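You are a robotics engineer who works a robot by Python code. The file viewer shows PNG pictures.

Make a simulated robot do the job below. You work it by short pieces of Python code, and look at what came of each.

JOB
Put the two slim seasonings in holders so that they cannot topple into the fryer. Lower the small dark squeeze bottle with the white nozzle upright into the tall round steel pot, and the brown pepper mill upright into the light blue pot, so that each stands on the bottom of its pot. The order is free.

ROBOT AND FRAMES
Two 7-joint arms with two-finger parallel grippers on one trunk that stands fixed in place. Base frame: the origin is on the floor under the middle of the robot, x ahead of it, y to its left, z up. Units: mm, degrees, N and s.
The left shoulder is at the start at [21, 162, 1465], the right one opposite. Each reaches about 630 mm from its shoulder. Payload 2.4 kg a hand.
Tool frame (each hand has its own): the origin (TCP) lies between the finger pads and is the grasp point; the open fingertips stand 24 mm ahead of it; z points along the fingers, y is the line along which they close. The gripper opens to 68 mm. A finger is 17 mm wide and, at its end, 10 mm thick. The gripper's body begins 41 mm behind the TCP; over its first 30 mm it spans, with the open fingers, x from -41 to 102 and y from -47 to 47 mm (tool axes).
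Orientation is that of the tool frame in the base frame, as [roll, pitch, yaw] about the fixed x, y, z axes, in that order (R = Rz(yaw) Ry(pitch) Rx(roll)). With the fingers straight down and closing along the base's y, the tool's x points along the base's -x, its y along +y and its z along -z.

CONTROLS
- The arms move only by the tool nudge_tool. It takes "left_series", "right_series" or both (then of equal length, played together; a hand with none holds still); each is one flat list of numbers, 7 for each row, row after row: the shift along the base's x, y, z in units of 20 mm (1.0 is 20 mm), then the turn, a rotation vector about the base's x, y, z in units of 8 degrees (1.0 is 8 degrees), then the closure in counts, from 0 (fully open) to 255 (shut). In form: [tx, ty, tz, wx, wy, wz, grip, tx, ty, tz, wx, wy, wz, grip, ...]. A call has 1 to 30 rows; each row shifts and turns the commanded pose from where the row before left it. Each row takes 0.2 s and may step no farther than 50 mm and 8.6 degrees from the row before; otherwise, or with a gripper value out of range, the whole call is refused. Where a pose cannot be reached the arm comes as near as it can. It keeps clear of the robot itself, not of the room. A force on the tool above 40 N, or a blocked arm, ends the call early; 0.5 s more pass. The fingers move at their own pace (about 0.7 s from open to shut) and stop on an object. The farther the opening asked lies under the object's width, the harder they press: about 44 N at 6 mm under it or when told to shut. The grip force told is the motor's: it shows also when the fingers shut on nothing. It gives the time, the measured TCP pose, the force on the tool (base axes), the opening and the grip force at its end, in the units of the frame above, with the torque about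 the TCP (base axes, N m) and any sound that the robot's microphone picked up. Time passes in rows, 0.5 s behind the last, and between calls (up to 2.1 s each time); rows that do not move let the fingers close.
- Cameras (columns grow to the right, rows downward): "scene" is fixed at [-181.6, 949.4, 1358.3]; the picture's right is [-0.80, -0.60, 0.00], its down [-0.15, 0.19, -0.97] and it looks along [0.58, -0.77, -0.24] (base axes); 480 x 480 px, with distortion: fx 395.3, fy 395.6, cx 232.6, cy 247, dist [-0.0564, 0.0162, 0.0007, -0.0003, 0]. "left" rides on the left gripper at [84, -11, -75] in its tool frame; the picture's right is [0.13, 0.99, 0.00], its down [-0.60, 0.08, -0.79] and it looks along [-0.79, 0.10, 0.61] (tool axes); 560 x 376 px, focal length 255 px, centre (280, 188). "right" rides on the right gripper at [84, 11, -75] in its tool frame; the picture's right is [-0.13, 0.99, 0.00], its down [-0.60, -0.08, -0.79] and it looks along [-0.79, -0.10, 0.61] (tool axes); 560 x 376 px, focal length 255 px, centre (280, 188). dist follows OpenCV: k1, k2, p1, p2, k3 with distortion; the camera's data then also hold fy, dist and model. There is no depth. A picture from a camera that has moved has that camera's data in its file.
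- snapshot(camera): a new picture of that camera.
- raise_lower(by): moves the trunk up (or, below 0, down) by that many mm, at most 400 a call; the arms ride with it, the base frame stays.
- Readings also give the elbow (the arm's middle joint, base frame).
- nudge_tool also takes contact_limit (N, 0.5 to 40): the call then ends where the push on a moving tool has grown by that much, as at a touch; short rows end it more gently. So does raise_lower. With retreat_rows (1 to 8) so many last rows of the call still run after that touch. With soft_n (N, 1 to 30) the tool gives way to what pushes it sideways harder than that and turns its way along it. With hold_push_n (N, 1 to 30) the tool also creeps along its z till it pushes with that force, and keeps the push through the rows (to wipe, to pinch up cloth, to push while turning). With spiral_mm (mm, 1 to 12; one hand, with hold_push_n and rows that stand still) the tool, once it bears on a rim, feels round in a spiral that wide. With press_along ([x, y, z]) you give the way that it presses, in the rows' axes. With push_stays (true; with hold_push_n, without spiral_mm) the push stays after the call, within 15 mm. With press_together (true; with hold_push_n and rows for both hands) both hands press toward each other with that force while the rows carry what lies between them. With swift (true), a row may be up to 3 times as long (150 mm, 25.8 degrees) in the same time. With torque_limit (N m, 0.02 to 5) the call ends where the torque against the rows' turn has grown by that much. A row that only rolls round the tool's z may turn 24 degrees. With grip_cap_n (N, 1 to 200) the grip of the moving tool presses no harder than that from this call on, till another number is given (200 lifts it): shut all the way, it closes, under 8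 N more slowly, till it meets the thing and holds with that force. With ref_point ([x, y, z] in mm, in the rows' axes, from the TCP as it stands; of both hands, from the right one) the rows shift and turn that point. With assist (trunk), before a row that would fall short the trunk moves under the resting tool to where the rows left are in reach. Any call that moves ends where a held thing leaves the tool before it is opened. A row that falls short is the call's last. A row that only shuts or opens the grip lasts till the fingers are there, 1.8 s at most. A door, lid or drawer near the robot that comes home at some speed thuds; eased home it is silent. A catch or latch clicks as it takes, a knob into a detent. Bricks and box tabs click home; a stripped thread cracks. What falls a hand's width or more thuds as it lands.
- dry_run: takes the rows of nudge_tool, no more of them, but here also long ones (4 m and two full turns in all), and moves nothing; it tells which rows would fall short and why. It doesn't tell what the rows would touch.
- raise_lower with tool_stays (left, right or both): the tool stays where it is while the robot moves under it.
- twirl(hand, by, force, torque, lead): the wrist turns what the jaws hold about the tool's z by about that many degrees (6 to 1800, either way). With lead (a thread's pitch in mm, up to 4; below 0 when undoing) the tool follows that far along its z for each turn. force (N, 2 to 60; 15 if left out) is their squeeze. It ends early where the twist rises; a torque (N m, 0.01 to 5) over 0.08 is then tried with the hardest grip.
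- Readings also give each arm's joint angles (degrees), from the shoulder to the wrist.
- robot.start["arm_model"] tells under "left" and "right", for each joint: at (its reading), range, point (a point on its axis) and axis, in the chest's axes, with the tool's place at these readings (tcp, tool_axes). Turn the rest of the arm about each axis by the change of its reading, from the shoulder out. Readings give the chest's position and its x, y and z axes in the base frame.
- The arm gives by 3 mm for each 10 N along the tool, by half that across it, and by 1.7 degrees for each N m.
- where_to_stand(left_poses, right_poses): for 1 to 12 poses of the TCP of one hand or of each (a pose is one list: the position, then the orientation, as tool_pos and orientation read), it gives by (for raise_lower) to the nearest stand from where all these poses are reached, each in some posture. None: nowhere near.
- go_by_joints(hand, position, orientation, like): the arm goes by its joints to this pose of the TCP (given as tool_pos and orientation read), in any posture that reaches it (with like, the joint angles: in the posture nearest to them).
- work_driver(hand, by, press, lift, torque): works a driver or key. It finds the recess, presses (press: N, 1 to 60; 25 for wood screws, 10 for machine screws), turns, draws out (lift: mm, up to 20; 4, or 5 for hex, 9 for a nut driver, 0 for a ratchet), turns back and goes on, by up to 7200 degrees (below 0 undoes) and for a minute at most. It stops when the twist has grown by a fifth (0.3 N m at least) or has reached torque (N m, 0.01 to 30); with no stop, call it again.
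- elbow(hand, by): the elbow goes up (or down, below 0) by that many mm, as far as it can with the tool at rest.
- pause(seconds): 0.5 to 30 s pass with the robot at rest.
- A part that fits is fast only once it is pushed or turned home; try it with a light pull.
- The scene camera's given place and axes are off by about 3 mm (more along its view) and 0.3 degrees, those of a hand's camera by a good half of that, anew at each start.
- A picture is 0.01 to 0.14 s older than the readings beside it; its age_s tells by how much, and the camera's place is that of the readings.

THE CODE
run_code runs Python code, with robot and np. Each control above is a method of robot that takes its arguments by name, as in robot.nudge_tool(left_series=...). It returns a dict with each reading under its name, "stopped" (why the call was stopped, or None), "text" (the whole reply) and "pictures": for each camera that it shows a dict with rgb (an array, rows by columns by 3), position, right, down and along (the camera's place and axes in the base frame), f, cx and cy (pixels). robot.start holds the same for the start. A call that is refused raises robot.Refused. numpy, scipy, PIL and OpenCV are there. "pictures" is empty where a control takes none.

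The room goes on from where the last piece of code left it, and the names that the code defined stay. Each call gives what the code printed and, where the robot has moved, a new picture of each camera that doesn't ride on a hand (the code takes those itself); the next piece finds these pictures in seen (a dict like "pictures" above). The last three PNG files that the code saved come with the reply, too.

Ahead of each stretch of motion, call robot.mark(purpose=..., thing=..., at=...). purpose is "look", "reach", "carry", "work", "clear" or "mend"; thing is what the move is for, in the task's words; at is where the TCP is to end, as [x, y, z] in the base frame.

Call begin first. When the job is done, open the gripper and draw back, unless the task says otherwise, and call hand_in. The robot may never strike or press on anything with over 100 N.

Request:
begin()

```text
The code runs in /workdir/runs/start0.
time_s: 0.0
left_tool_pos: [111.8, 431.3, 1333.5]
left_orientation: [180.0, -0.2, -179.9]
left_wrist_force: [1.1, 0.3, 0.0]
left_wrist_torque: [0.01, 0.02, 0.0]
left_finger_gap: 67.8
left_grasp_force: 0.1
left_joint angles: [72.7, 129.7, -75.1, 118.2, 100.2, -85.8, -10.4]
left_elbow: [-104.6, 362.3, 1511.9]
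right_tool_pos: [324.8, 46.7, 1350.4]
right_orientation: [-180.0, -0.1, -180.0]
right_wrist_force: [0.4, 0.0, -0.4]
right_wrist_torque: [0.01, 0.01, -0.02]
right_finger_gap: 67.8
right_grasp_force: 0.1
right_joint angles: [101.0, 8.2, -90.9, 88.2, -79.5, 90.8, -100.0]
right_elbow: [257.8, -171.4, 1507.5]
trunk travel left (down, up): [-677.0, 172.0]
chest position: [4.9, 4.3, 1464.1]
chest axes: [[1.0, 0.0, -0.0064], [0.0, 1.0, -0.0026], [0.0064, 0.0026, 1.0]]
at 0 s; pictures: scene
```

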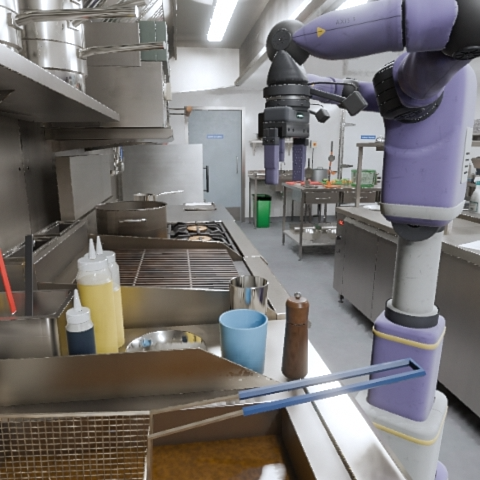

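```python
from PIL import Image
import json
print(robot.start.keys())
for k,v in robot.start.items():
    if k not in('pictures',): print(k, v)
P={}
for c in ['scene','left','right']:
    r=robot.snapshot(camera=c)
    p=r['pictures'][c]
    P[c]=p
    print(c,{k:v for k,v in p.items() if k!='rgb'})
    im=Image.fromarray(p['rgb']); im.resize((im.width*2,im.height*2),Image.LANCZOS).save(f'{c}0.png')
```

```text
dict_keys(['stopped', 'text', 'time_s', 'left_tool_pos', 'left_orientation', 'left_wrist_force', 'left_wrist_torque', 'left_finger_gap', 'left_grasp_force', 'left_joint angles', 'left_elbow', 'right_tool_pos', 'right_orientation', 'right_wrist_force', 'right_wrist_torque', 'right_finger_gap', 'right_grasp_force', 'right_joint angles', 'right_elbow', 'trunk travel left (down, up)', 'chest position', 'chest axes', 'pictures', 'arm_model'])
stopped None
text time_s: 0.0
left_tool_pos: [111.8, 431.3, 1333.5]
left_orientation: [180.0, -0.2, -179.9]
left_wrist_force: [1.1, 0.3, 0.0]
left_wrist_torque: [0.01, 0.02, 0.0]
left_finger_gap: 67.8
left_grasp_force: 0.1
left_joint angles: [72.7, 129.7, -75.1, 118.2, 100.2, -85.8, -10.4]
left_elbow: [-104.6, 362.3, 1511.9]
right_tool_pos: [324.8, 46.7, 1350.4]
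right_orientation: [-180.0, -0.1, -180.0]
right_wrist_force: [0.4, 0.0, -0.4]
right_wrist_torque: [0.01, 0.01, -0.02]
right_finger_gap: 67.8
right_grasp_force: 0.1
right_joint angles: [101.0, 8.2, -90.9, 88.2, -79.5, 90.8, -100.0]
right_elbow: [257.8, -171.4, 1507.5]
trunk travel left (down, up): [-677.0, 172.0]
chest position: [4.9, 4.3, 1464.1]
chest axes: [[1.0, 0.0, -0.0064], [0.0, 1.0, -0.0026], [0.0064, 0.0026, 1.0]]
time_s 0.0
left_tool_pos [111.8, 431.3, 1333.5]
left_orientation [180.0, -0.2, -179.9]
left_wrist_force [1.1, 0.3, 0.0]
left_wrist_torque [0.01, 0.02, 0.0]
left_finger_gap 67.8
left_grasp_force 0.1
left_joint angles [72.7, 129.7, -75.1, 118.2, 100.2, -85.8, -10.4]
left_elbow [-104.6, 362.3, 1511.9]
right_tool_pos [324.8, 46.7, 1350.4]
right_orientation [-180.0, -0.1, -180.0]
right_wrist_force [0.4, 0.0, -0.4]
right_wrist_torque [0.01, 0.01, -0.02]
right_finger_gap 67.8
right_grasp_force 0.1
right_joint angles [101.0, 8.2, -90.9, 88.2, -79.5, 90.8, -100.0]
right_elbow [257.8, -171.4, 1507.5]
trunk travel left (down, up) [-677.0, 172.0]
chest position [4.9, 4.3, 1464.1]
chest axes [[1.0, 0.0, -0.0064], [0.0, 1.0, -0.0026], [0.0064, 0.0026, 1.0]]
arm_model {'left': {'at': [72.7, 129.69, -75.06, 118.22, 100.24, -85.79, -10.38], 'range': [[-66.0, 170.0], [-23.0, 147.0], [-147.0, 147.0], [2.0, 144.0], [-164.0, 164.0], [-115.0, 115.0], [-172.0, 172.0]], 'point': [[16.3, 97.3, 0.6], [16.3, 158.4, 0.7], [-27.5, 213.6, 14.4], [-109.1, 358.5, 47.0], [-44.1, 396.7, 47.2], [103.3, 423.7, 37.5], [103.7, 424.0, -17.5]], 'axis': [[0.0, -1.0, -0.0026], [0.295, -0.0025, 0.9555], [0.6103, -0.769, -0.1904], [-0.0954, 0.1672, -0.9813], [-0.9815, -0.1801, 0.0647], [0.1803, -0.9836, -0.004], [-0.0078, -0.0055, 1.0]], 'slides': [False, False, False, False, False, False, False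], 'tcp': [104.6, 424.6, -128.5], 'tool_axes': [[-1.0, -0.0001, -0.0078], [-0.0001, 1.0, 0.0055], [0.0078, 0.0055, -1.0]]}, 'right': {'at': [100.95, 8.22, -90.92, 88.22, -79.48, 90.84, -99.97], 'range': [[-66.0, 170.0], [-23.0, 147.0], [-147.0, 147.0], [2.0, 144.0], [-164.0, 164.0], [-115.0, 115.0], [-172.0, 172.0]], 'point': [[16.3, -104.9, 0.0], [16.3, -166.0, -0.1], [86.0, -176.3, 13.5], [252.4, -174.4, 45.7], [289.9, -109.4, 52.1], [316.0, 38.4, 55.2], [316.4, 38.7, 0.2]], 'axis': [[0.0, -1.0, -0.0026], [0.1925, 0.0026, -0.9813], [0.9712, -0.1434, 0.1901], [-0.1902, 0.0133, 0.9817], [0.1733, 0.9847, 0.0203], [-0.9848, 0.1735, -0.0071], [0.008, 0.0043, -1.0]], 'slides': [False, False, False, False, False, False, False], 'tcp': [317.3, 39.1, -110.8], 'tool_axes': [[-1.0, 0.0004, -0.008], [0.0004, 1.0, 0.0043], [0.008, 0.0043, -1.0]]}}
scene {'position': array([-181.6,  949.4, 1358.3]), 'right': array([-0.7983, -0.6023,  0.    ]), 'down': array([-0.1459,  0.1933, -0.9702]), 'along': array([ 0.5844, -0.7745, -0.2422]), 'f': 395.3, 'cx': 232.6, 'cy': 247.0, 'fy': 395.6, 'dist': array([-0.0564,  0.0162,  0.0007, -0.0003,  0.    ]), 'model': 'radial', 'age_s': 0.028}
left {'position': array([  29. ,  420.2, 1407.3]), 'right': array([-1.288e-01,  9.917e-01,  2.000e-04]), 'down': array([0.6048, 0.0784, 0.7925]), 'along': array([ 0.7859,  0.1022, -0.6098]), 'f': 254.9, 'cx': 280.0, 'cy': 188.0, 'age_s': 0.041}
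right {'position': array([ 239.8,   58.1, 1425.3]), 'right': array([ 1.301e-01,  9.915e-01, -9.000e-04]), 'down': array([ 0.6052, -0.0786,  0.7922]), 'along': array([ 0.7855, -0.1036, -0.6102]), 'f': 254.9, 'cx': 280.0, 'cy': 188.0, 'age_s': 0.024}
at 0 s; pictures: scene0.png, left0.png, right0.png
```

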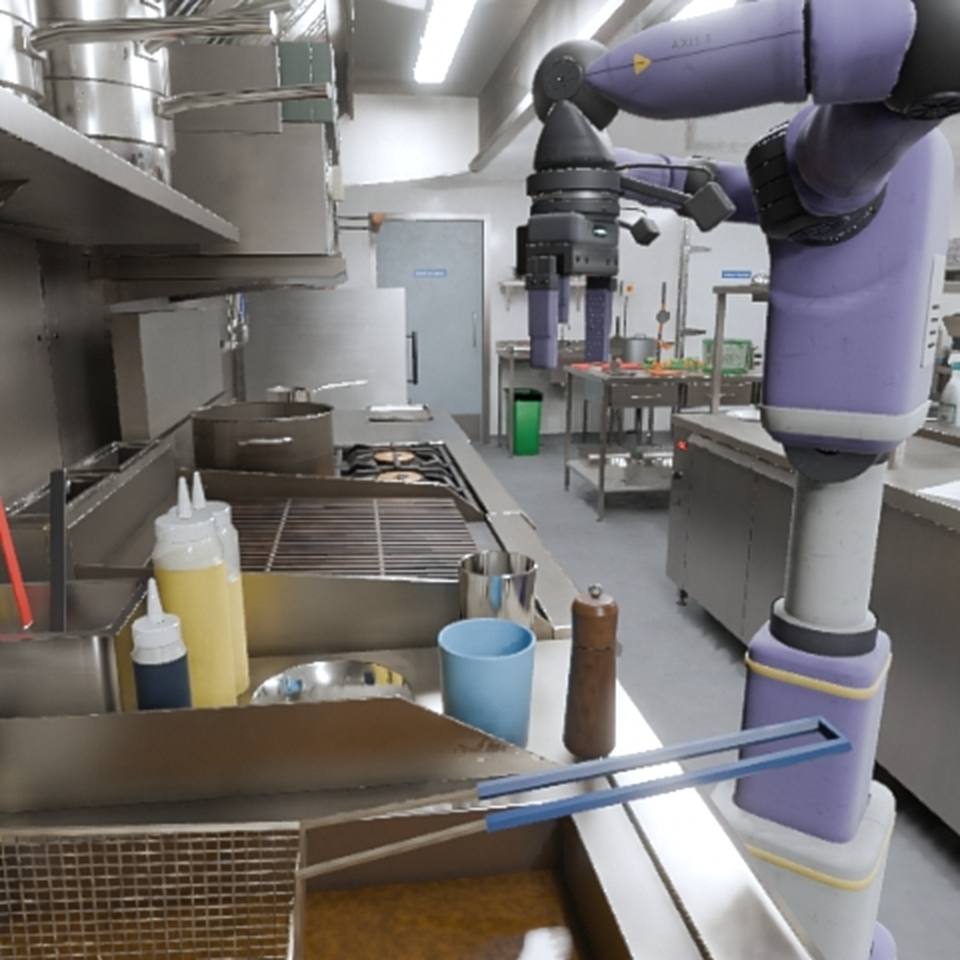

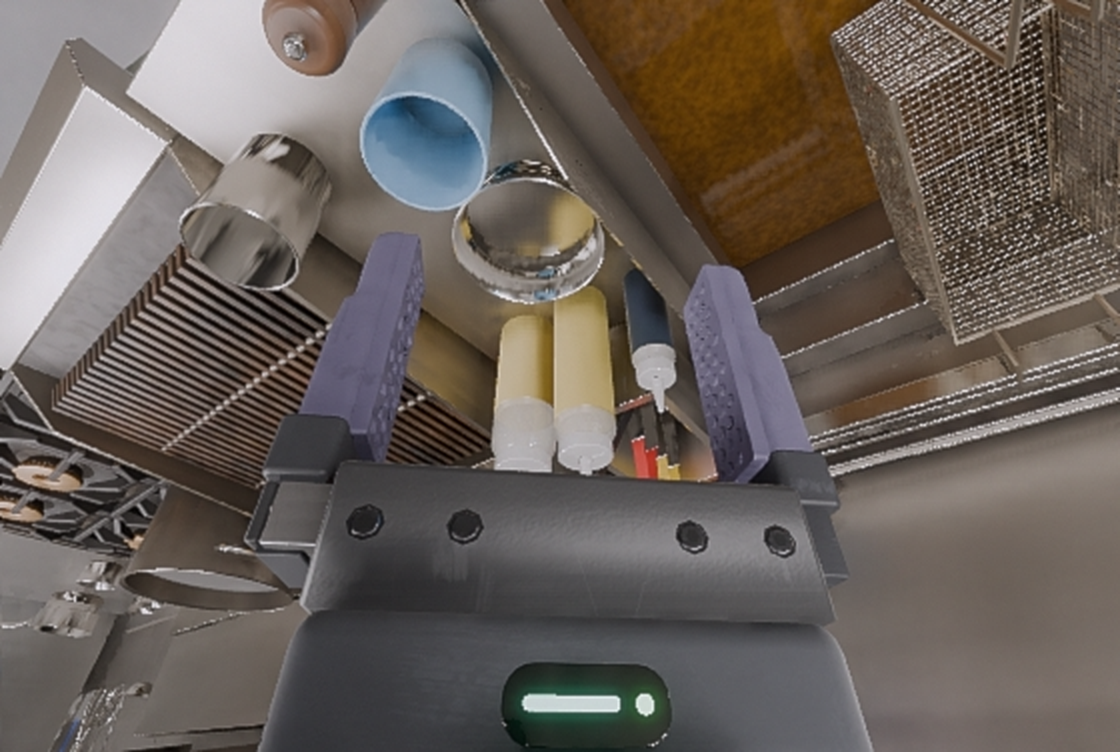

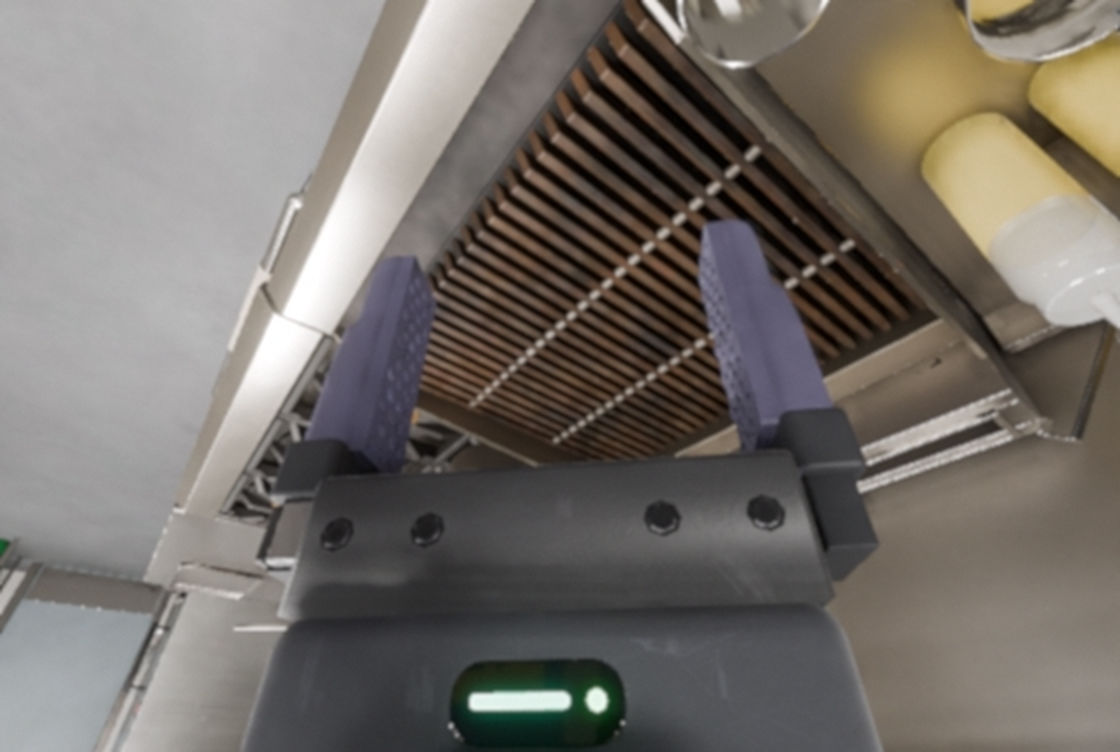

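```python
import cv2
from PIL import ImageDraw
def ray(p,u,v):
    if 'dist' in p:
        K=np.array([[p['f'],0,p['cx']],[0,p['fy'],p['cy']],[0,0,1]])
        x,y=cv2.undistortPoints(np.array([[[u,v]]],float),K,np.array(p['dist'])).ravel()
    else:
        x,y=(u-p['cx'])/p['f'],(v-p['cy'])/p['f']
    d=x*np.array(p['right'])+y*np.array(p['down'])+np.array(p['along'])
    return np.array(p['position'],float),d/np.linalg.norm(d)
def proj(p,X):
    X=np.atleast_2d(X).astype(float)-p['position']
    c=np.stack([X@p['right'],X@p['down'],X@p['along']],1)
    if 'dist' in p:
        K=np.array([[p['f'],0,p['cx']],[0,p['fy'],p['cy']],[0,0,1]])
        return cv2.projectPoints(c,np.zeros(3),np.zeros(3),K,np.array(p['dist']))[0].reshape(-1,2)
    return np.stack([p['cx']+p['f']*c[:,0]/c[:,2],p['cy']+p['f']*c[:,1]/c[:,2]],1)
def tri(*obs):
    A=np.zeros((3,3));b=np.zeros(3);rs=[]
    for p,u,v in obs:
        o,d=ray(p,u,v);M=np.eye(3)-np.outer(d,d);A+=M;b+=M@o;rs.append((o,M))
    X=np.linalg.solve(A,b)
    return X.round(1),[round(float(np.linalg.norm(M@(X-o))),1) for o,M in rs]
def onz(p,u,v,z):
    o,d=ray(p,u,v);return (o+d*(z-o[2])/d[2]).round(1)
def crop(p,box,s,name,curves=(),step=10,gamma=1):
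    x0,y0,x1,y1=box
    a=p['rgb']
    if gamma!=1: a=(255*(a/255.)**gamma).astype(np.uint8)
    im=Image.fromarray(a).crop(box).resize(((x1-x0)*s,(y1-y0)*s),Image.BICUBIC)
    d=ImageDraw.Draw(im)
    for x in range((x0//step+1)*step,x1,step):
        X=(x-x0+.5)*s; d.line([X,0,X,6],fill='red'); d.text((X-8,7),str(x),fill='red')
    for y in range((y0//step+1)*step,y1,step):
        Y=(y-y0+.5)*s; d.line([0,Y,6,Y],fill='red'); d.text((8,Y-5),str(y),fill='red')
    for c in curves:
        uv=proj(p,c)
        for u,v in uv:
            X,Y=(u-x0+.5)*s,(v-y0+.5)*s
            d.ellipse([X-1,Y-1,X+1,Y+1],fill=(0,255,0))
    im.save(name)
crop(P['scene'],(200,260,330,400),8,'a.png')
crop(P['scene'],(30,220,160,370),7,'b.png')
crop(P['left'],(80,0,380,250),4,'c.png',step=20)
```

```text
at 0 s; pictures: a.png, b.png, c.png
```

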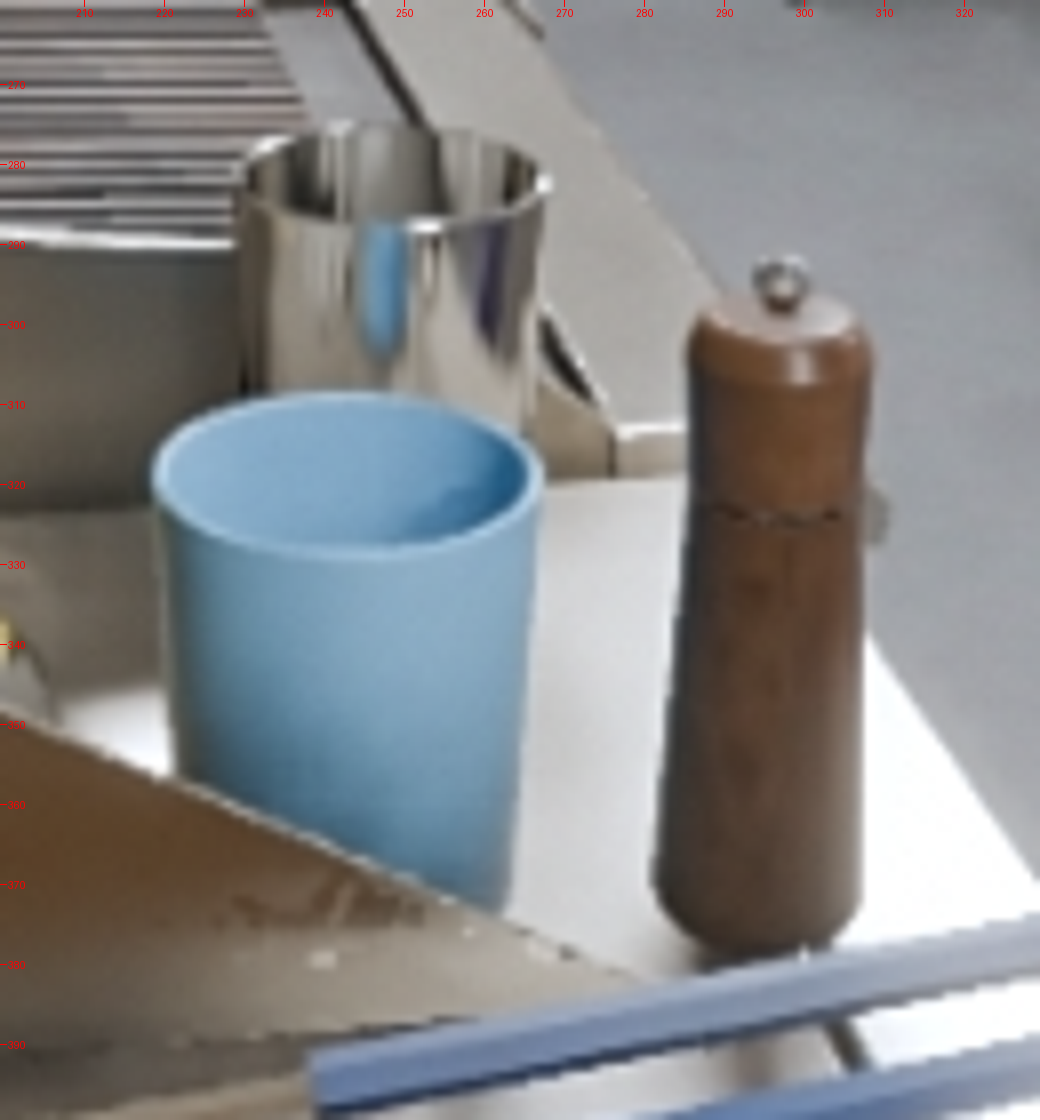

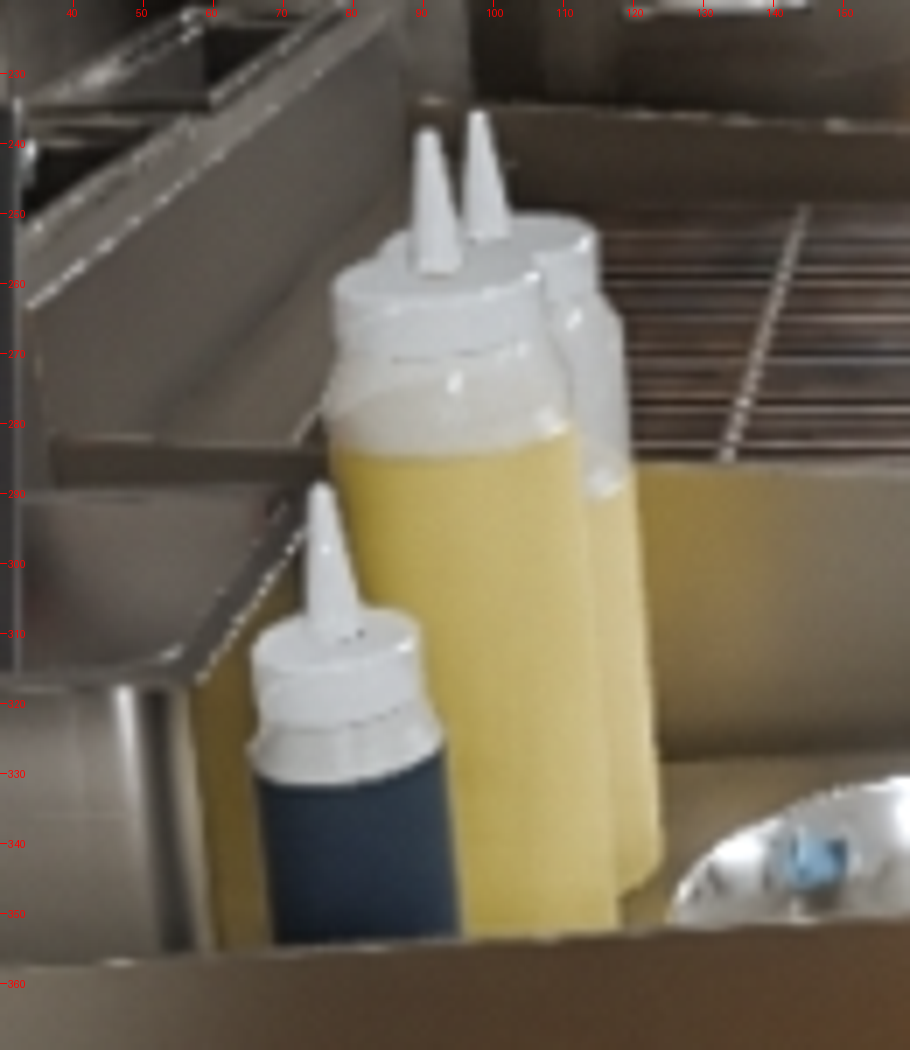

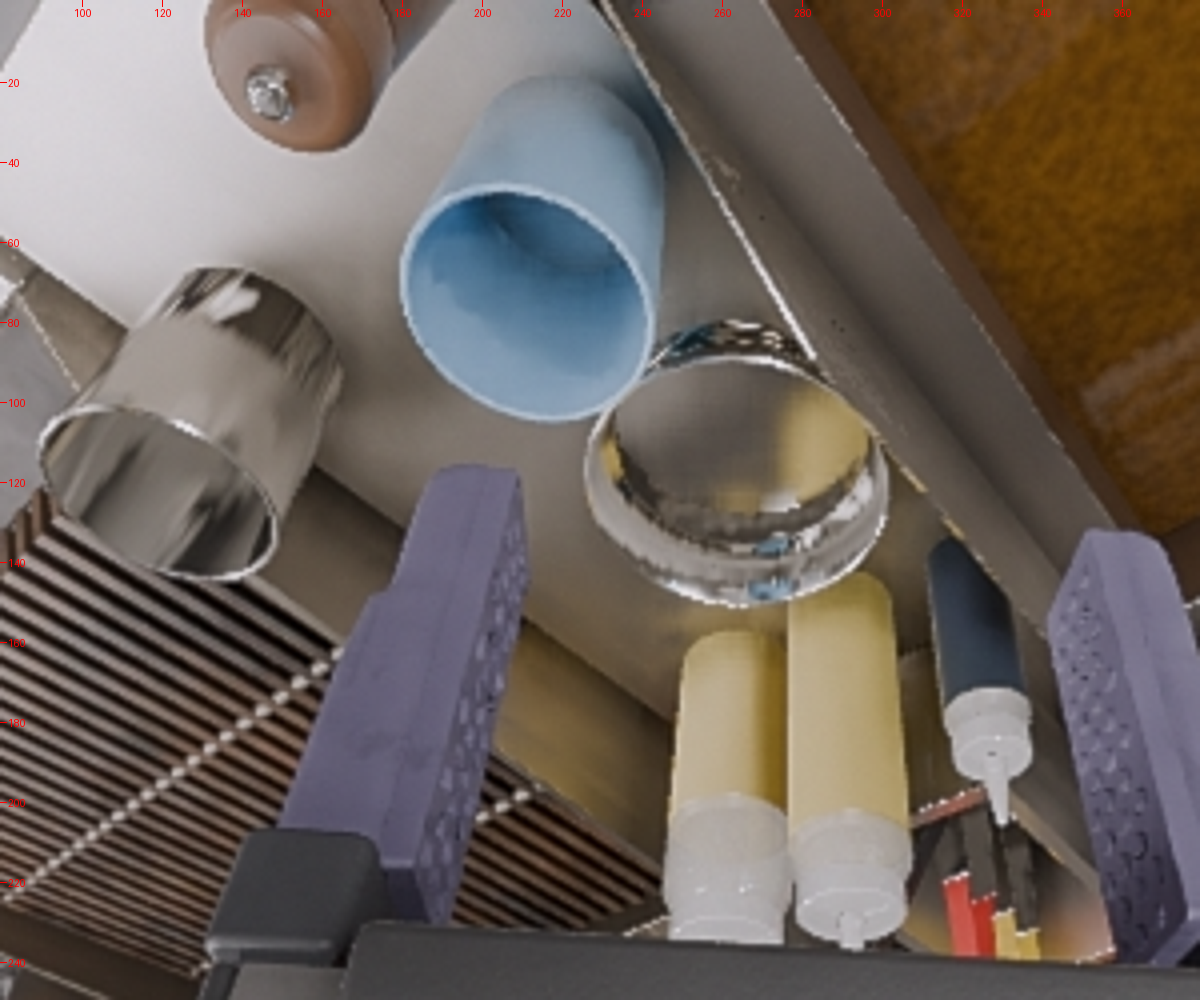

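```python
from scipy.optimize import least_squares
S,L,Rr=P['scene'],P['left'],P['right']
def cv(box,s,pts): return [(box[0]+x/s-.5,box[1]+y/s-.5) for x,y in pts]
A=lambda pts:cv((200,260),8,pts); B=lambda pts:cv((30,220),7,pts); C=lambda pts:cv((80,0),4,pts)
print('knob',tri((S,*A([(781,283)])[0]),(L,*C([(268,95)])[0])))
print('nozzle',tri((S,*B([(321,484)])[0]),(L,*C([(1003,825)])[0])))
print('cap top',tri((S,*B([(336,637)])[0]),(L,*C([(992,755)])[0])))
print('yellow cap',tri((S,*B([(438,272)])[0]),(L,*C([(851,912)])[0])))
def circ(c,r,n=72):
    t=np.linspace(0,2*np.pi,n,endpoint=False);return np.stack([c[0]+r*np.cos(t),c[1]+r*np.sin(t),c[2]+0*t],1)
def fitc(obs,x0):
    def f(x):
        res=[]
        for p,pts in obs:
            uv=proj(p,circ(x[:3],x[3],1440))
            for q in pts: res.append(np.min(np.linalg.norm(uv-q,axis=1)))
        return res
    r=least_squares(f,x0,diff_step=1e-3,x_scale=1);return r.x.round(1),np.round(r.fun,1)
blueS=A([(152,475),(545,475),(350,391),(350,561),(230,405),(470,408),(230,543),(470,542)])
blueL=C([(400,272),(500,184),(657,320),(560,422),(440,198),(600,222),(450,372),(630,390)])
print('blue',fitc([(S,blueS),(L,blueL)],[200,350,1020,45]))
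stS=A([(236,178),(550,182),(390,120),(410,232),(290,134),(500,143),(300,217),(500,218)])
stL=C([(38,445),(95,405),(190,428),(280,525),(220,581),(110,548),(255,480),(55,497)])
stR=cv((0,0),2,[(678,5),(735,68),(828,3),(695,46),(790,48)])
print('steel',fitc([(S,stS),(L,stL)],[250,250,1020,45]))
print('steel3',fitc([(S,stS),(L,stL),(Rr,stR)],[250,250,1020,45]))
```

```text
knob (array([ 163.7,  281.2, 1075.4]), [2.1, 2.1])
nozzle (array([ 457. ,  581.8, 1111. ]), [0.5, 0.5])
cap top (array([ 456.9,  581.4, 1066.6]), [0.9, 0.9])
yellow cap (array([ 506.5,  509. , 1142.4]), [1.2, 1.2])
blue (array([ 254.4,  340.7, 1021.5,   49.3]), array([0.9, 1.8, 0.3, 0.9, 0.1, 1. , 0.4, 1. , 0.1, 1.1, 0.5, 0.7, 0.3,
       0.9, 1.1, 0.2]))
steel (array([ 360. ,  169.9, 1032.7,   49. ]), array([1. , 1.6, 0.6, 0.8, 0.1, 0.1, 0.1, 1. , 0.4, 0.5, 0.5, 0.6, 0.7,
       0.1, 0.6, 0.4]))
steel3 (array([ 359.8,  168.5, 1031.6,   48.6]), array([0.5, 1.3, 0.9, 0.6, 0.4, 0.3, 0.2, 0.6, 0.9, 1. , 0.6, 1.4, 1.5,
       0.3, 0.2, 0.4, 1.5, 0.6, 0.1, 0.8, 0.6]))
at 0 s; pictures: none, as the robot has not moved
```

```python
def prof(p,c,u,v):
    # closest approach of ray to vertical axis at c: z, signed lateral distance
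    o,d=ray(p,u,v); t=((np.array(c[:2])-o[:2])@d[:2])/(d[:2]@d[:2]); X=o+t*d
    n=np.array([d[1],-d[0]]);n/=np.linalg.norm(n)
    return round(X[2],1),round(float((X[:2]-c[:2])@n),1)
mill=np.array([163.7,281.2]);bot=np.array([457,581.6])
print('mill')
for q in A([(781,256),(755,283),(809,283),(700,315),(862,315),(686,355),(875,355),(688,420),(868,420),(688,490),(863,490),(677,600),(866,600),(665,750),(866,750),(651,885),(864,885)]): print(np.round(q,1),prof(S,mill,*q))
print('bottle')
for q in B([(321,484),(305,630),(362,625),(252,655),(421,630),(258,715),(424,690),(248,750),(443,725),(255,785),(447,770),(273,935),(463,930)]): print(np.round(q,1),prof(S,bot,*q))
for q in C([(928,565),(946,715),(1030,705),(1022,660),(950,745),(1032,750)]): print(np.round(q,1),prof(L,bot,*q))
print('blue')
for q in A([(152,475),(545,475),(172,760),(510,900),(525,700)]): print(np.round(q,1),prof(S,np.array([254.4,340.7]),*q))
for z in (890,900,910,920):
    print(z,'mill front',np.linalg.norm(onz(S,*A([(757,957)])[0],z)[:2]-mill),
     'blue base',[np.linalg.norm(onz(L,*q,z)[:2]-[254.4,340.7]).round(1) for q in C([(550,75),(620,95),(660,150),(510,88)])],
     'steel base',[np.linalg.norm(onz(L,*q,z)[:2]-[360,169]).round(1) for q in C([(215,266),(290,292),(343,365)])],
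     'bot base',[np.linalg.norm(onz(L,*q,z)[:2]-bot).round(1) for q in C([(945,538),(930,555)])])
```

```text
mill
[297.1 291.5] (np.float64(1082.0), 1.8)
[293.9 294.9] (np.float64(1074.5), -4.4)
[300.6 294.9] (np.float64(1075.4), 9.0)
[287.  298.9] (np.float64(1065.3), -17.7)
[307.2 298.9] (np.float64(1067.9), 22.4)
[285.2 303.9] (np.float64(1054.4), -20.8)
[308.9 303.9] (np.float64(1057.6), 26.1)
[285.5 312. ] (np.float64(1036.8), -19.7)
[308. 312.] (np.float64(1040.0), 25.2)
[285.5 320.8] (np.float64(1017.6), -19.1)
[307.4 320.8] (np.float64(1021.0), 24.9)
[284.1 334.5] (np.float64(986.8), -20.8)
[307.8 334.5] (np.float64(990.8), 27.1)
[282.6 353.2] (np.float64(943.7), -22.4)
[307.8 353.2] (np.float64(948.6), 29.2)
[280.9 370.1] (np.float64(903.8), -24.7)
[307.5 370.1] (np.float64(909.4), 30.7)
bottle
[ 75.4 288.6] (np.float64(1110.5), 0.1)
[ 73.1 309.5] (np.float64(1070.7), -7.7)
[ 81.2 308.8] (np.float64(1069.8), 6.6)
[ 65.5 313.1] (np.float64(1066.0), -21.4)
[ 89.6 309.5] (np.float64(1066.3), 21.3)
[ 66.4 321.6] (np.float64(1049.0), -21.6)
[ 90.1 318.1] (np.float64(1049.0), 20.5)
[ 64.9 326.6] (np.float64(1039.6), -25.1)
[ 92.8 323.1] (np.float64(1038.2), 24.5)
[ 65.9 331.6] (np.float64(1029.3), -24.4)
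[ 93.4 329.5] (np.float64(1024.9), 24.4)
[ 68.5 353.1] (np.float64(985.1), -24.4)
[ 95.6 352.4] (np.float64(976.5), 24.3)
[311.5 140.8] (np.float64(906.8), 23.5)
[316.  178.2] (np.float64(1033.4), 22.7)
[337.  175.8] (np.float64(1035.2), -24.6)
[335.  164.5] (np.float64(1000.8), -24.6)
[317.  185.8] (np.float64(1055.3), 22.4)
[337.5 187. ] (np.float64(1066.5), -21.4)
blue
[218.5 318.9] (np.float64(1020.7), -47.4)
[267.6 318.9] (np.float64(1022.1), 52.9)
[221.  354.5] (np.float64(939.6), -42.9)
[263.2 372. ] (np.float64(899.6), 46.6)
[265.1 347. ] (np.float64(958.5), 49.2)
890 mill front 9.464142856064678 blue base [np.float64(37.8), np.float64(39.2), np.float64(41.7), np.float64(40.0)] steel base [np.float64(35.3), np.float64(31.2), np.float64(42.4)] bot base [np.float64(12.2), np.float64(22.4)]
900 mill front 24.762067765031254 blue base [np.float64(41.1), np.float64(43.0), np.float64(43.8), np.float64(41.6)] steel base [np.float64(39.3), np.float64(38.7), np.float64(44.2)] bot base [np.float64(18.3), np.float64(21.6)]
910 mill front 40.55712021334846 blue base [np.float64(44.4), np.float64(46.7), np.float64(46.2), np.float64(43.5)] steel base [np.float64(44.3), np.float64(46.0), np.float64(47.3)] bot base [np.float64(25.9), np.float64(24.2)]
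920 mill front 56.33728782964265 blue base [np.float64(47.8), np.float64(50.5), np.float64(48.7), np.float64(45.7)] steel base [np.float64(49.9), np.float64(53.5), np.float64(51.4)] bot base [np.float64(34.0), np.float64(29.4)]
at 0 s; pictures: none, as the robot has not moved
```

```python
from scipy.spatial.transform import Rotation as Rot
def Rtool(az,pitch):
    # fingers point along azimuth az, pitch below horizontal; camera on upper/back side
    a,p=np.radians([az,pitch])
    z=np.array([np.cos(a)*np.cos(p),np.sin(a)*np.cos(p),-np.sin(p)])
    x=np.array([np.cos(a)*np.sin(p),np.sin(a)*np.sin(p),np.cos(p)])
    return np.stack([x,np.cross(z,x),z],1)
def rpy(R): return Rot.from_matrix(R).as_euler('xyz',degrees=True)
def pose(p,R): return [float(v) for v in list(p)+list(rpy(R))]
for pit in (0,10,20,25,30,35,40,45,60,90):
    r=robot.where_to_stand(left_poses=[pose([457,581.6,1058],Rtool(44,pit))])
    print(pit,r['text'])
print(r)
crop(S,(0,330,440,480),3,'a.png',step=20)
crop(L,(200,0,560,240),3,'b.png',step=20,gamma=.7)
```

```text
code5:12: UserWarning: Gimbal lock detected. Setting third angle to zero since it is not possible to uniquely determine all angles.
  r=robot.where_to_stand(left_poses=[pose([457,581.6,1058],Rtool(44,pit))])
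0 by: -400.0
10 by: -400.0
20 by: -400.0
25 by: -400.0
30 by: None
35 by: None
40 by: None
45 by: None
60 by: None
90 by: None
{'stopped': None, 'text': 'by: None', 'by': None, 'pictures': {}}
at 0 s; pictures: scene, a.png, b.png
```

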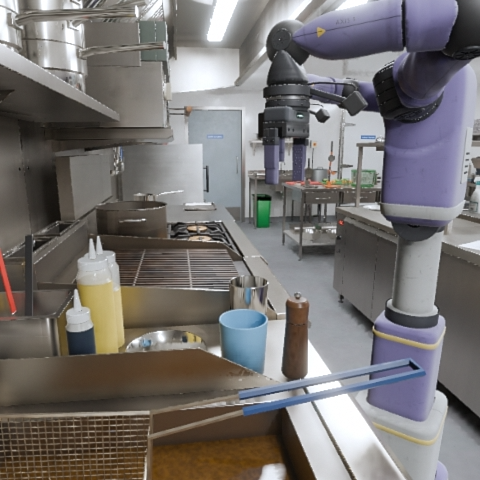

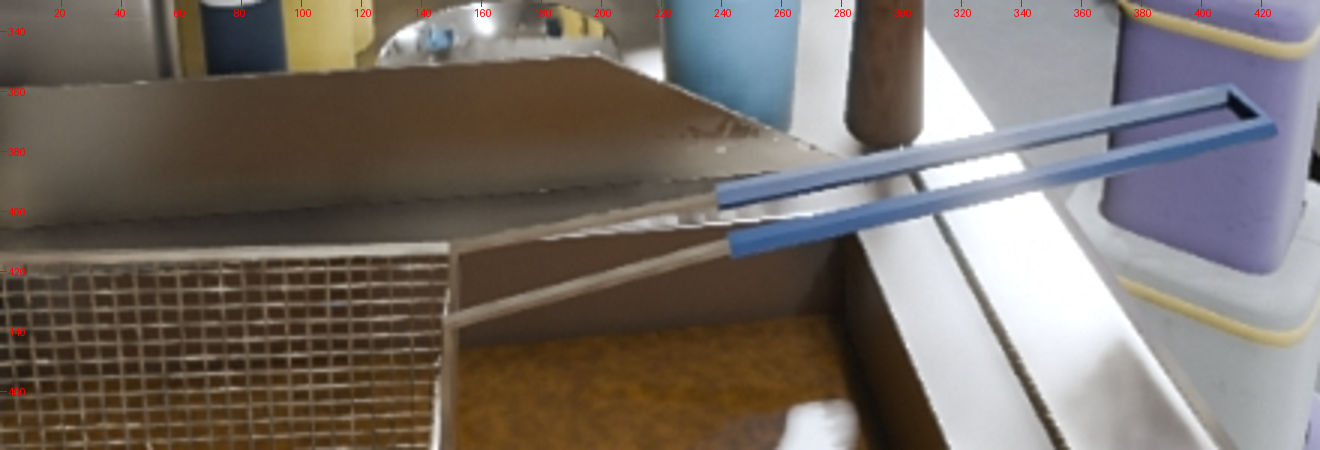

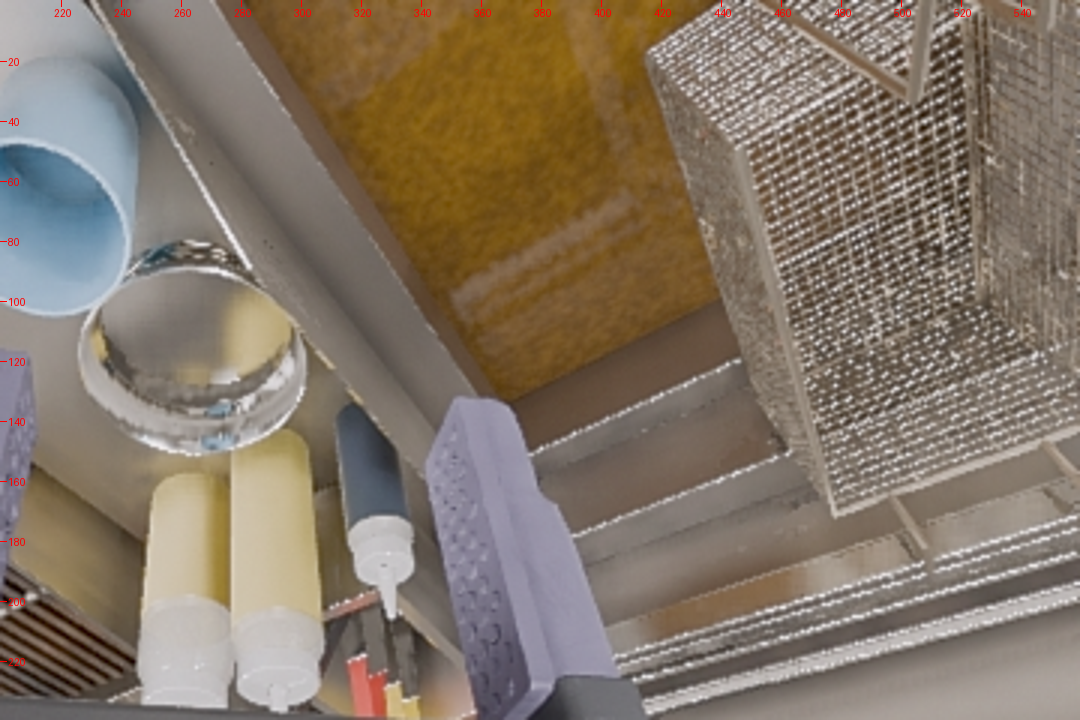

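```python
import warnings; warnings.filterwarnings('ignore')
A2=lambda pts:cv((0,330),3,pts); B2=lambda pts:cv((200,0),3,pts)
ca,sa=np.cos(np.radians(44)),np.sin(np.radians(44))
ab=lambda X:np.round([X[0]*ca+X[1]*sa,-X[0]*sa+X[1]*ca,X[2]],0)
for n,s,l in [('guard corner',(600,54),(253,268)),('basket corner',(449,243),(737,147)),('handle root',(452,322),(912,97))]:
    X,e=tri((S,*A2([s])[0]),(L,*B2([l])[0]));print(n,X,e,ab(X))
AM=robot.start['arm_model']
def fk(side,q,chest=None,axes=None):
    m=AM[side];pts=np.array(m['point'],float);ax=np.array(m['axis'],float)
    R=np.eye(3);t=np.zeros(3);out=[]
    for i in range(7):
        out.append(R@pts[i]+t)
        Ri=Rot.from_rotvec(ax[i]/np.linalg.norm(ax[i])*np.radians(q[i]-m['at'][i])).as_matrix()
        t=t+R@(pts[i]-Ri@pts[i]);R=R@Ri
    out.append(R@np.array(m['tcp'])+t);Rt=R@np.array(m['tool_axes']).T
    if chest is None: chest=robot.start['chest position']
    Cm=np.array(robot.start['chest axes'] if axes is None else axes).T
    return np.array(out)@Cm.T+chest,Cm@Rt
o,Rt=fk('left',AM['left']['at']);print(o.round(1),Rt.round(3))
for e in (2,10,20,30,40):
    q=list(AM['left']['at']);q[3]=e;o,_=fk('left',q);print(e,np.linalg.norm(o[5]-o[1]))
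print(np.linalg.norm(o[7]-o[5]))
for z in range(1058,1500,40):
    print(z,[robot.where_to_stand(left_poses=[pose([457,581.6,z],Rtool(44,pit))])['by'] for pit in (5,15,25,30)])
```

```text
guard corner [ 268.8  457.5 1002. ] [2.3, 2.3] [ 511.  142. 1002.]
basket corner [ 161.3  669.4 1037.5] [0.6, 0.6] [ 581.  369. 1038.]
handle root [ 119.5  712.8 1053.4] [7.7, 7.7] [ 581.  430. 1053.]
[[  21.2  101.6 1464.3]
 [  21.2  162.7 1464.3]
 [ -22.5  217.9 1478.1]
 [-103.9  362.9 1510.9]
 [ -38.9  401.1 1510.6]
 [ 108.4  428.1 1499.8]
 [ 108.5  428.3 1444.8]
 [ 108.7  428.6 1333.8]] [[-1.    -0.     0.001]
 [-0.     1.     0.003]
 [-0.001  0.003 -1.   ]]
2 460.8913305095158
10 462.8674627962856
20 462.1714547076357
30 457.9637096090541
40 450.27640680505266
166.0113577562374
1058 [-400.0, -400.0, -400.0, None]
1098 [-400.0, -300.0, None, None]
1138 [-300.0, -300.0, None, None]
1178 [-300.0, -300.0, None, None]
1218 [-200.0, -200.0, None, None]
1258 [-200.0, None, None, None]
1298 [-200.0, None, None, None]
1338 [-100.0, None, None, None]
1378 [-100.0, None, None, None]
1418 [None, None, None, None]
1458 [0.0, None, None, None]
1498 [None, None, None, None]
at 0 s; pictures: scene
```

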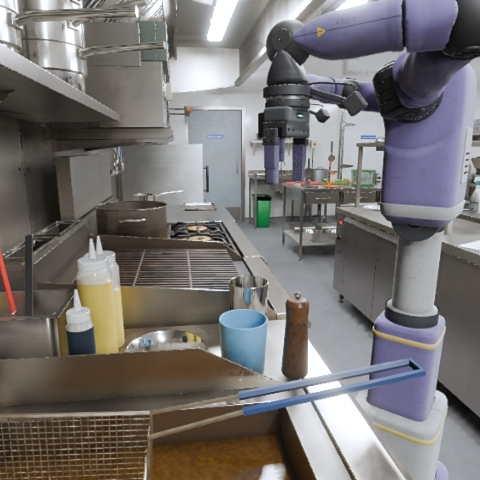

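```python
import time
t0=time.time()
Rq=Rtool(0,5)
xs=list(range(590,760,15))
print('    ',xs)
for z in range(1500,850,-50):
    row=[]
    for x in xs:
        b=robot.where_to_stand(left_poses=[pose([x,162,z],Rq)])['by']
        row.append(b)
        if b is None: break
    print(z,row)
    if time.time()-t0>100: break
print(time.time()-t0)
```

```text
     [590, 605, 620, 635, 650, 665, 680, 695, 710, 725, 740, 755]
1500 [0.0, 0.0, 0.0, None]
1450 [0.0, 0.0, 0.0, None]
1400 [0.0, 0.0, 0.0, None]
1350 [-100.0, -100.0, -100.0, None]
1300 [-200.0, -200.0, -200.0, None]
1250 [-200.0, -200.0, -200.0, None]
1200 [-300.0, -300.0, -300.0, -300.0, None]
1150 [-300.0, -300.0, -300.0, -300.0, None]
1100 [-400.0, -400.0, -400.0, -400.0, -400.0, None]
1050 [-400.0, -500.0, -500.0, -500.0, -500.0, None]
1000 [-500.0, -500.0, -500.0, -500.0, -500.0, -500.0, None]
950 [-500.0, -500.0, -600.0, -600.0, -600.0, -600.0, -600.0, None]
900 [-500.0, -500.0, -600.0, -600.0, -600.0, -600.0, -600.0, None]
9.996102094650269
at 0 s; pictures: scene
```

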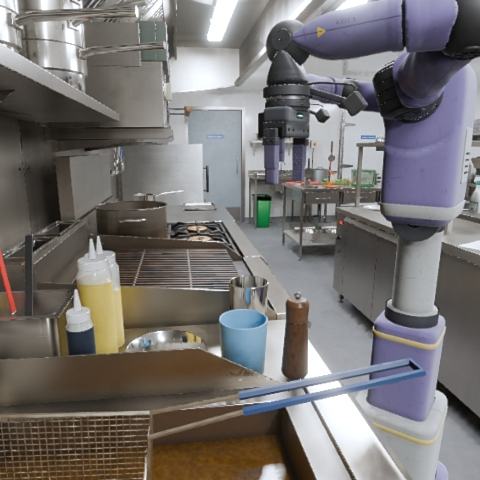

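```python
def curR(r,side): return Rot.from_euler('xyz',r[side+'_orientation'],degrees=True).as_matrix()
def longrow(p0,R0,p1,R1,g=0):
    return list((np.array(p1)-p0)/20)+list(Rot.from_matrix(R1@R0.T).as_rotvec(degrees=True)/8)+[g]
st=robot.start
p0=np.array(st['left_tool_pos']);R0=curR(st,'left')
for z in range(1450,850,-50):
    lo,hi=600,720
    for _ in range(6):
        m=(lo+hi)/2
        b=robot.where_to_stand(left_poses=[pose([m,162,z],Rq)])['by']
        if b is None: hi=m
        else: lo=m;bb=b
    print(z,lo,bb)
for pit,dz in [(20,250),(20,300),(15,280),(15,320),(25,300)]:
    r=robot.dry_run(left_series=[float(v) for v in longrow(p0,R0,[457,581.6,1058+dz],Rtool(44,pit))])
    print(pit,dz,r['text'])
print(r.keys())
```

```text
1450 624.375 0.0
1400 624.375 -100.0
1350 628.125 -100.0
1300 630.0 -200.0
1250 633.75 -200.0
1200 639.375 -300.0
1150 643.125 -300.0
1100 652.5 -400.0
1050 661.875 -500.0
1000 671.25 -500.0
950 684.375 -600.0
900 693.75 -600.0
20 250 every row is in reach
20 300 every row is in reach
15 280 every row is in reach
15 320 every row is in reach
25 300 every row is in reach
dict_keys(['stopped', 'text', 'every row is in reach', 'pictures'])
at 0 s; pictures: scene
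```

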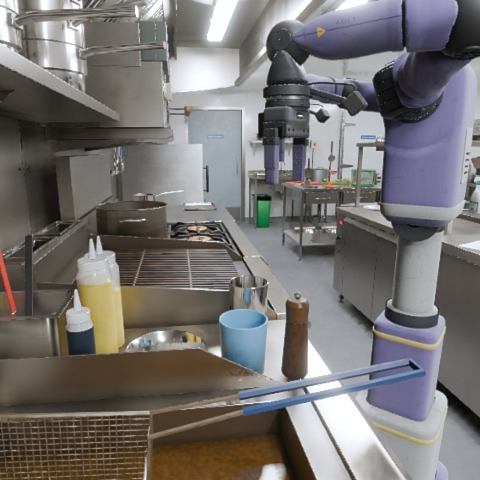

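```python
def fl(x): return [float(v) for v in np.ravel(x)]
for pit in (10,15,20,25,30,35,40):
    for dz in range(140,400,20):
        r=robot.dry_run(left_series=fl(longrow(p0,R0,[457,581.6,1058+dz],Rtool(44,pit))))
        if 'every row' in r['text']: break
        last=r['text']
    W=np.array([457,581.6,1058+dz])-166*Rtool(44,pit)[:,2]
    print(pit,dz,np.linalg.norm(W-[21.2,162.7,1464.3]).round(),r['text'][:30],'|',last)
```

```text
10 240 462.0 every row is in reach | left hand would fall short: row 1 (row 1: the arm is stretched; short by 5.0 mm and 2.0 degrees; the last pose is in reach with the trunk moved by -50.0 mm; with assist the robot looks for a place from which the rows are in reach)
15 240 461.0 every row is in reach | left hand would fall short: row 1 (row 1: the arm is stretched; short by 3.0 mm and 1.0 degrees; the last pose is in reach with the trunk moved by -50.0 mm; with assist the robot looks for a place from which the rows are in reach)
20 240 462.0 every row is in reach | left hand would fall short: row 1 (row 1: the arm is stretched; short by 3.0 mm and 1.0 degrees; the last pose is in reach with the trunk moved by -50.0 mm; with assist the robot looks for a place from which the rows are in reach)
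25 240 464.0 every row is in reach | left hand would fall short: row 1 (row 1: the arm is stretched; short by 6.0 mm and 2.0 degrees; the last pose is in reach with the trunk moved by -50.0 mm; with assist the robot looks for a place from which the rows are in reach)
30 260 465.0 every row is in reach | left hand would fall short: row 1 (row 1: the arm is stretched; short by 5.0 mm and 2.0 degrees; the last pose is in reach with the trunk moved by -50.0 mm; with assist the robot looks for a place from which the rows are in reach)
35 380 474.0 left hand would fall short: ro | left hand would fall short: row 1 (row 1: joint 7 at its end (1 is at the shoulder); short by 13.0 mm and 4.0 degrees; no clear posture reaches the last pose from here; with assist the robot looks for a place from which the rows are in reach)
40 380 484.0 left hand would fall short: ro | left hand would fall short: row 1 (row 1: the arm is stretched; short by 26.0 mm and 9.0 degrees; no clear posture reaches the last pose from here; with assist the robot looks for a place from which the rows are in reach)
at 0 s; pictures: scene
```

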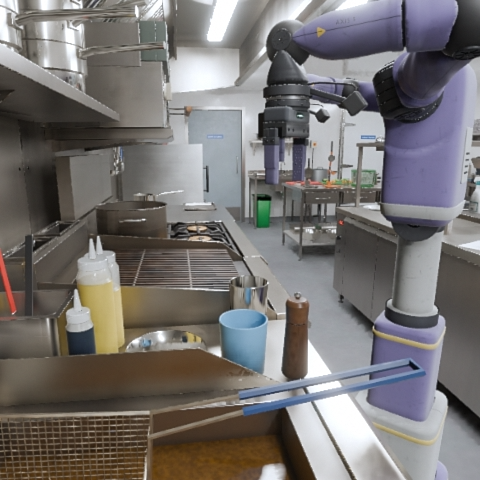

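```python
lim=np.array(AM['left']['range'])
def swivel(o):
    s,e,w=o[1],o[3],o[5];n=(w-s)/np.linalg.norm(w-s)
    up=np.array([0,0,1.])-n*n[2];up/=np.linalg.norm(up);lf=np.cross(up,n)
    v=e-s;return np.degrees(np.arctan2(v@up,v@lf))   # 0 = out to left, 90 = up
def ik(p,R,sw,q0,chest=None,axes=None):
    def f(q):
        o,Rt=fk('left',q,chest,axes)
        return np.r_[o[7]-p,3*Rot.from_matrix(Rt@R.T).as_rotvec(degrees=True),swivel(o)-sw]
    r=least_squares(f,q0);return r.x,r.cost
wrap=lambda a:(np.array(a)+180)%360-180
q0=np.array(AM['left']['at']);print('swivel now',swivel(fk('left',q0)[0]))
ch0=np.array(st['chest position'])
for name,p,R,ch in [('mill az90',[164,281,1050],Rtool(90,90),ch0),('mill az-90',[164,281,1050],Rtool(-90,90),ch0),
   ('blue az90',[254,341,1054],Rtool(90,90),ch0),('blue az-60',[254,341,1054],Rtool(-60,90),ch0),
   ('mid',[360,480,1160],Rtool(44,22),ch0),('mid low',[360,480,1160],Rtool(44,22),ch0+[14,0,-250]),
   ('bottle',[457,581.6,1058],Rtool(44,22),ch0+[14,0,-250]),
   ('over steel',[360,169,1220],Rtool(-20,22),ch0+[3,0,-90]),('steel',[360,169,1061],Rtool(-20,22),ch0+[3,0,-90])]:
    for sw in (-20,10,40):
        q,c=ik(np.array(p),R,sw,np.array([60,80,-75,90,100,-60,0.]),ch)
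        q=wrap(q)
        if q[5]>0: q[4:]=wrap([q[4]+180,-q[5],q[6]+180])
        print(name,sw,q.round(),'flip',wrap([q[4]+180,-q[5],q[6]+180]).round(),round(c,1),'elbow',fk('left',q,ch)[0][3].round())
```

```text
swivel now 8.50692373976138
mill az90 -20 [-28.  42.  -3. 109.  36. -75. -75.] flip [-144.   75.  105.] 0.0 elbow [ -40.  321. 1294.]
mill az90 10 [164. 116. 149. 109.  44. -59. -54.] flip [-136.   59.  126.] 0.0 elbow [   9.  373. 1347.]
mill az90 40 [  48.   73. -111.  109.   45.  -41.  -30.] flip [-135.   41.  150.] 0.0 elbow [  83.  385. 1395.]
mill az-90 -20 [-28.  42.  -3. 109.  36. -75. 105.] flip [-144.   75.  -75.] 0.0 elbow [ -40.  321. 1294.]
mill az-90 10 [-16.  64. -31. 109.  44. -59. 126.] flip [-136.   59.  -54.] 0.0 elbow [   9.  373. 1347.]
mill az-90 40 [  48.   73. -111.  109.   44.  -41.  150.] flip [-136.   41.  -30.] 0.0 elbow [  83.  385. 1395.]
blue az90 -20 [  0.  49. -16.  82.  49. -73. -86.] flip [-131.   73.   94.] 0.0 elbow [  47.  337. 1301.]
blue az90 10 [ 20.  64. -56.  82.  66. -56. -74.] flip [-114.   56.  106.] 0.0 elbow [  78.  368. 1353.]
blue az90 40 [  65.   65. -120.   82.   83.  -36.  -66.] flip [-97.  36. 114.] 0.0 elbow [ 126.  369. 1400.]
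blue az-60 -20 [  0.  49. -16.  82.  49. -73. 124.] flip [-131.   73.  -56.] 0.0 elbow [  47.  337. 1301.]
blue az-60 10 [ 20.  64. -56.  82.  66. -56. 136.] flip [-114.   56.  -44.] 0.0 elbow [  78.  368. 1353.]
blue az-60 40 [  65.   65. -120.   82.   83.  -36.  144.] flip [-97.  36. -36.] 0.0 elbow [ 126.  369. 1400.]
mid -20 [180. 131. 169.  77. -25. -38. -90.] flip [155.  38.  90.] 0.0 elbow [  45.  340. 1304.]
mid 10 [ 16.  65. -48.  77. -22. -46. -63.] flip [158.  46. 117.] 0.0 elbow [  70.  371. 1353.]
mid 40 [  60.   68. -114.   77.  -14.  -52.  -39.] flip [166.  52. 141.] 0.0 elbow [ 114.  375. 1398.]
mid low -20 [ 160.  106. -145.  112.   24.  -69. -121.] flip [-156.   69.   59.] 0.0 elbow [  38.  397. 1159.]
mid low 10 [-140.   78.  135.  112.   28.  -57.  -95.] flip [-152.   57.   85.] 0.0 elbow [  30.  401. 1249.]
mid low 40 [-178.   58.  153.  112.   25.  -46.  -65.] flip [-155.   46.  115.] 0.0 elbow [  56.  372. 1332.]
bottle -20 [  54.   59.  -43.   40.   23.  -25. -132.] flip [-157.   25.   48.] 0.0 elbow [ 159.  358. 1147.]
bottle 10 [  72.   63.  -87.   40.   29.  -20. -107.] flip [-151.   20.   73.] 0.0 elbow [ 161.  364. 1174.]
bottle 40 [  91.   60. -132.   40.   28.  -15.  -77.] flip [-152.   15.  103.] 0.0 elbow [ 173.  359. 1199.]
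over steel -20 [-178.  118.  163.  136.   19.  -42. -136.] flip [-161.   42.   44.] 0.0 elbow [  52.  371. 1257.]
over steel 10 [  77.   79. -104.  136.   -6.  -39.  -92.] flip [174.  39.  88.] 0.0 elbow [  92.  393. 1352.]
over steel 40 [ 130.   58. -167.  136.  -27.  -48.  -51.] flip [153.  48. 129.] 0.0 elbow [ 143.  362. 1439.]
steel -20 [  -2.   48.  -35.  105.  -28.  -17. -110.] flip [152.  17.  70.] 0.0 elbow [  39.  331. 1203.]
steel 10 [ 32.  60. -83. 105. -52. -34. -64.] flip [128.  34. 116.] 0.0 elbow [ 101.  358. 1256.]
steel 40 [  72.   52. -136.  105.  -51.  -53.  -42.] flip [129.  53. 138.] 0.0 elbow [ 170.  341. 1305.]
at 0 s; pictures: none, as the robot has not moved
```

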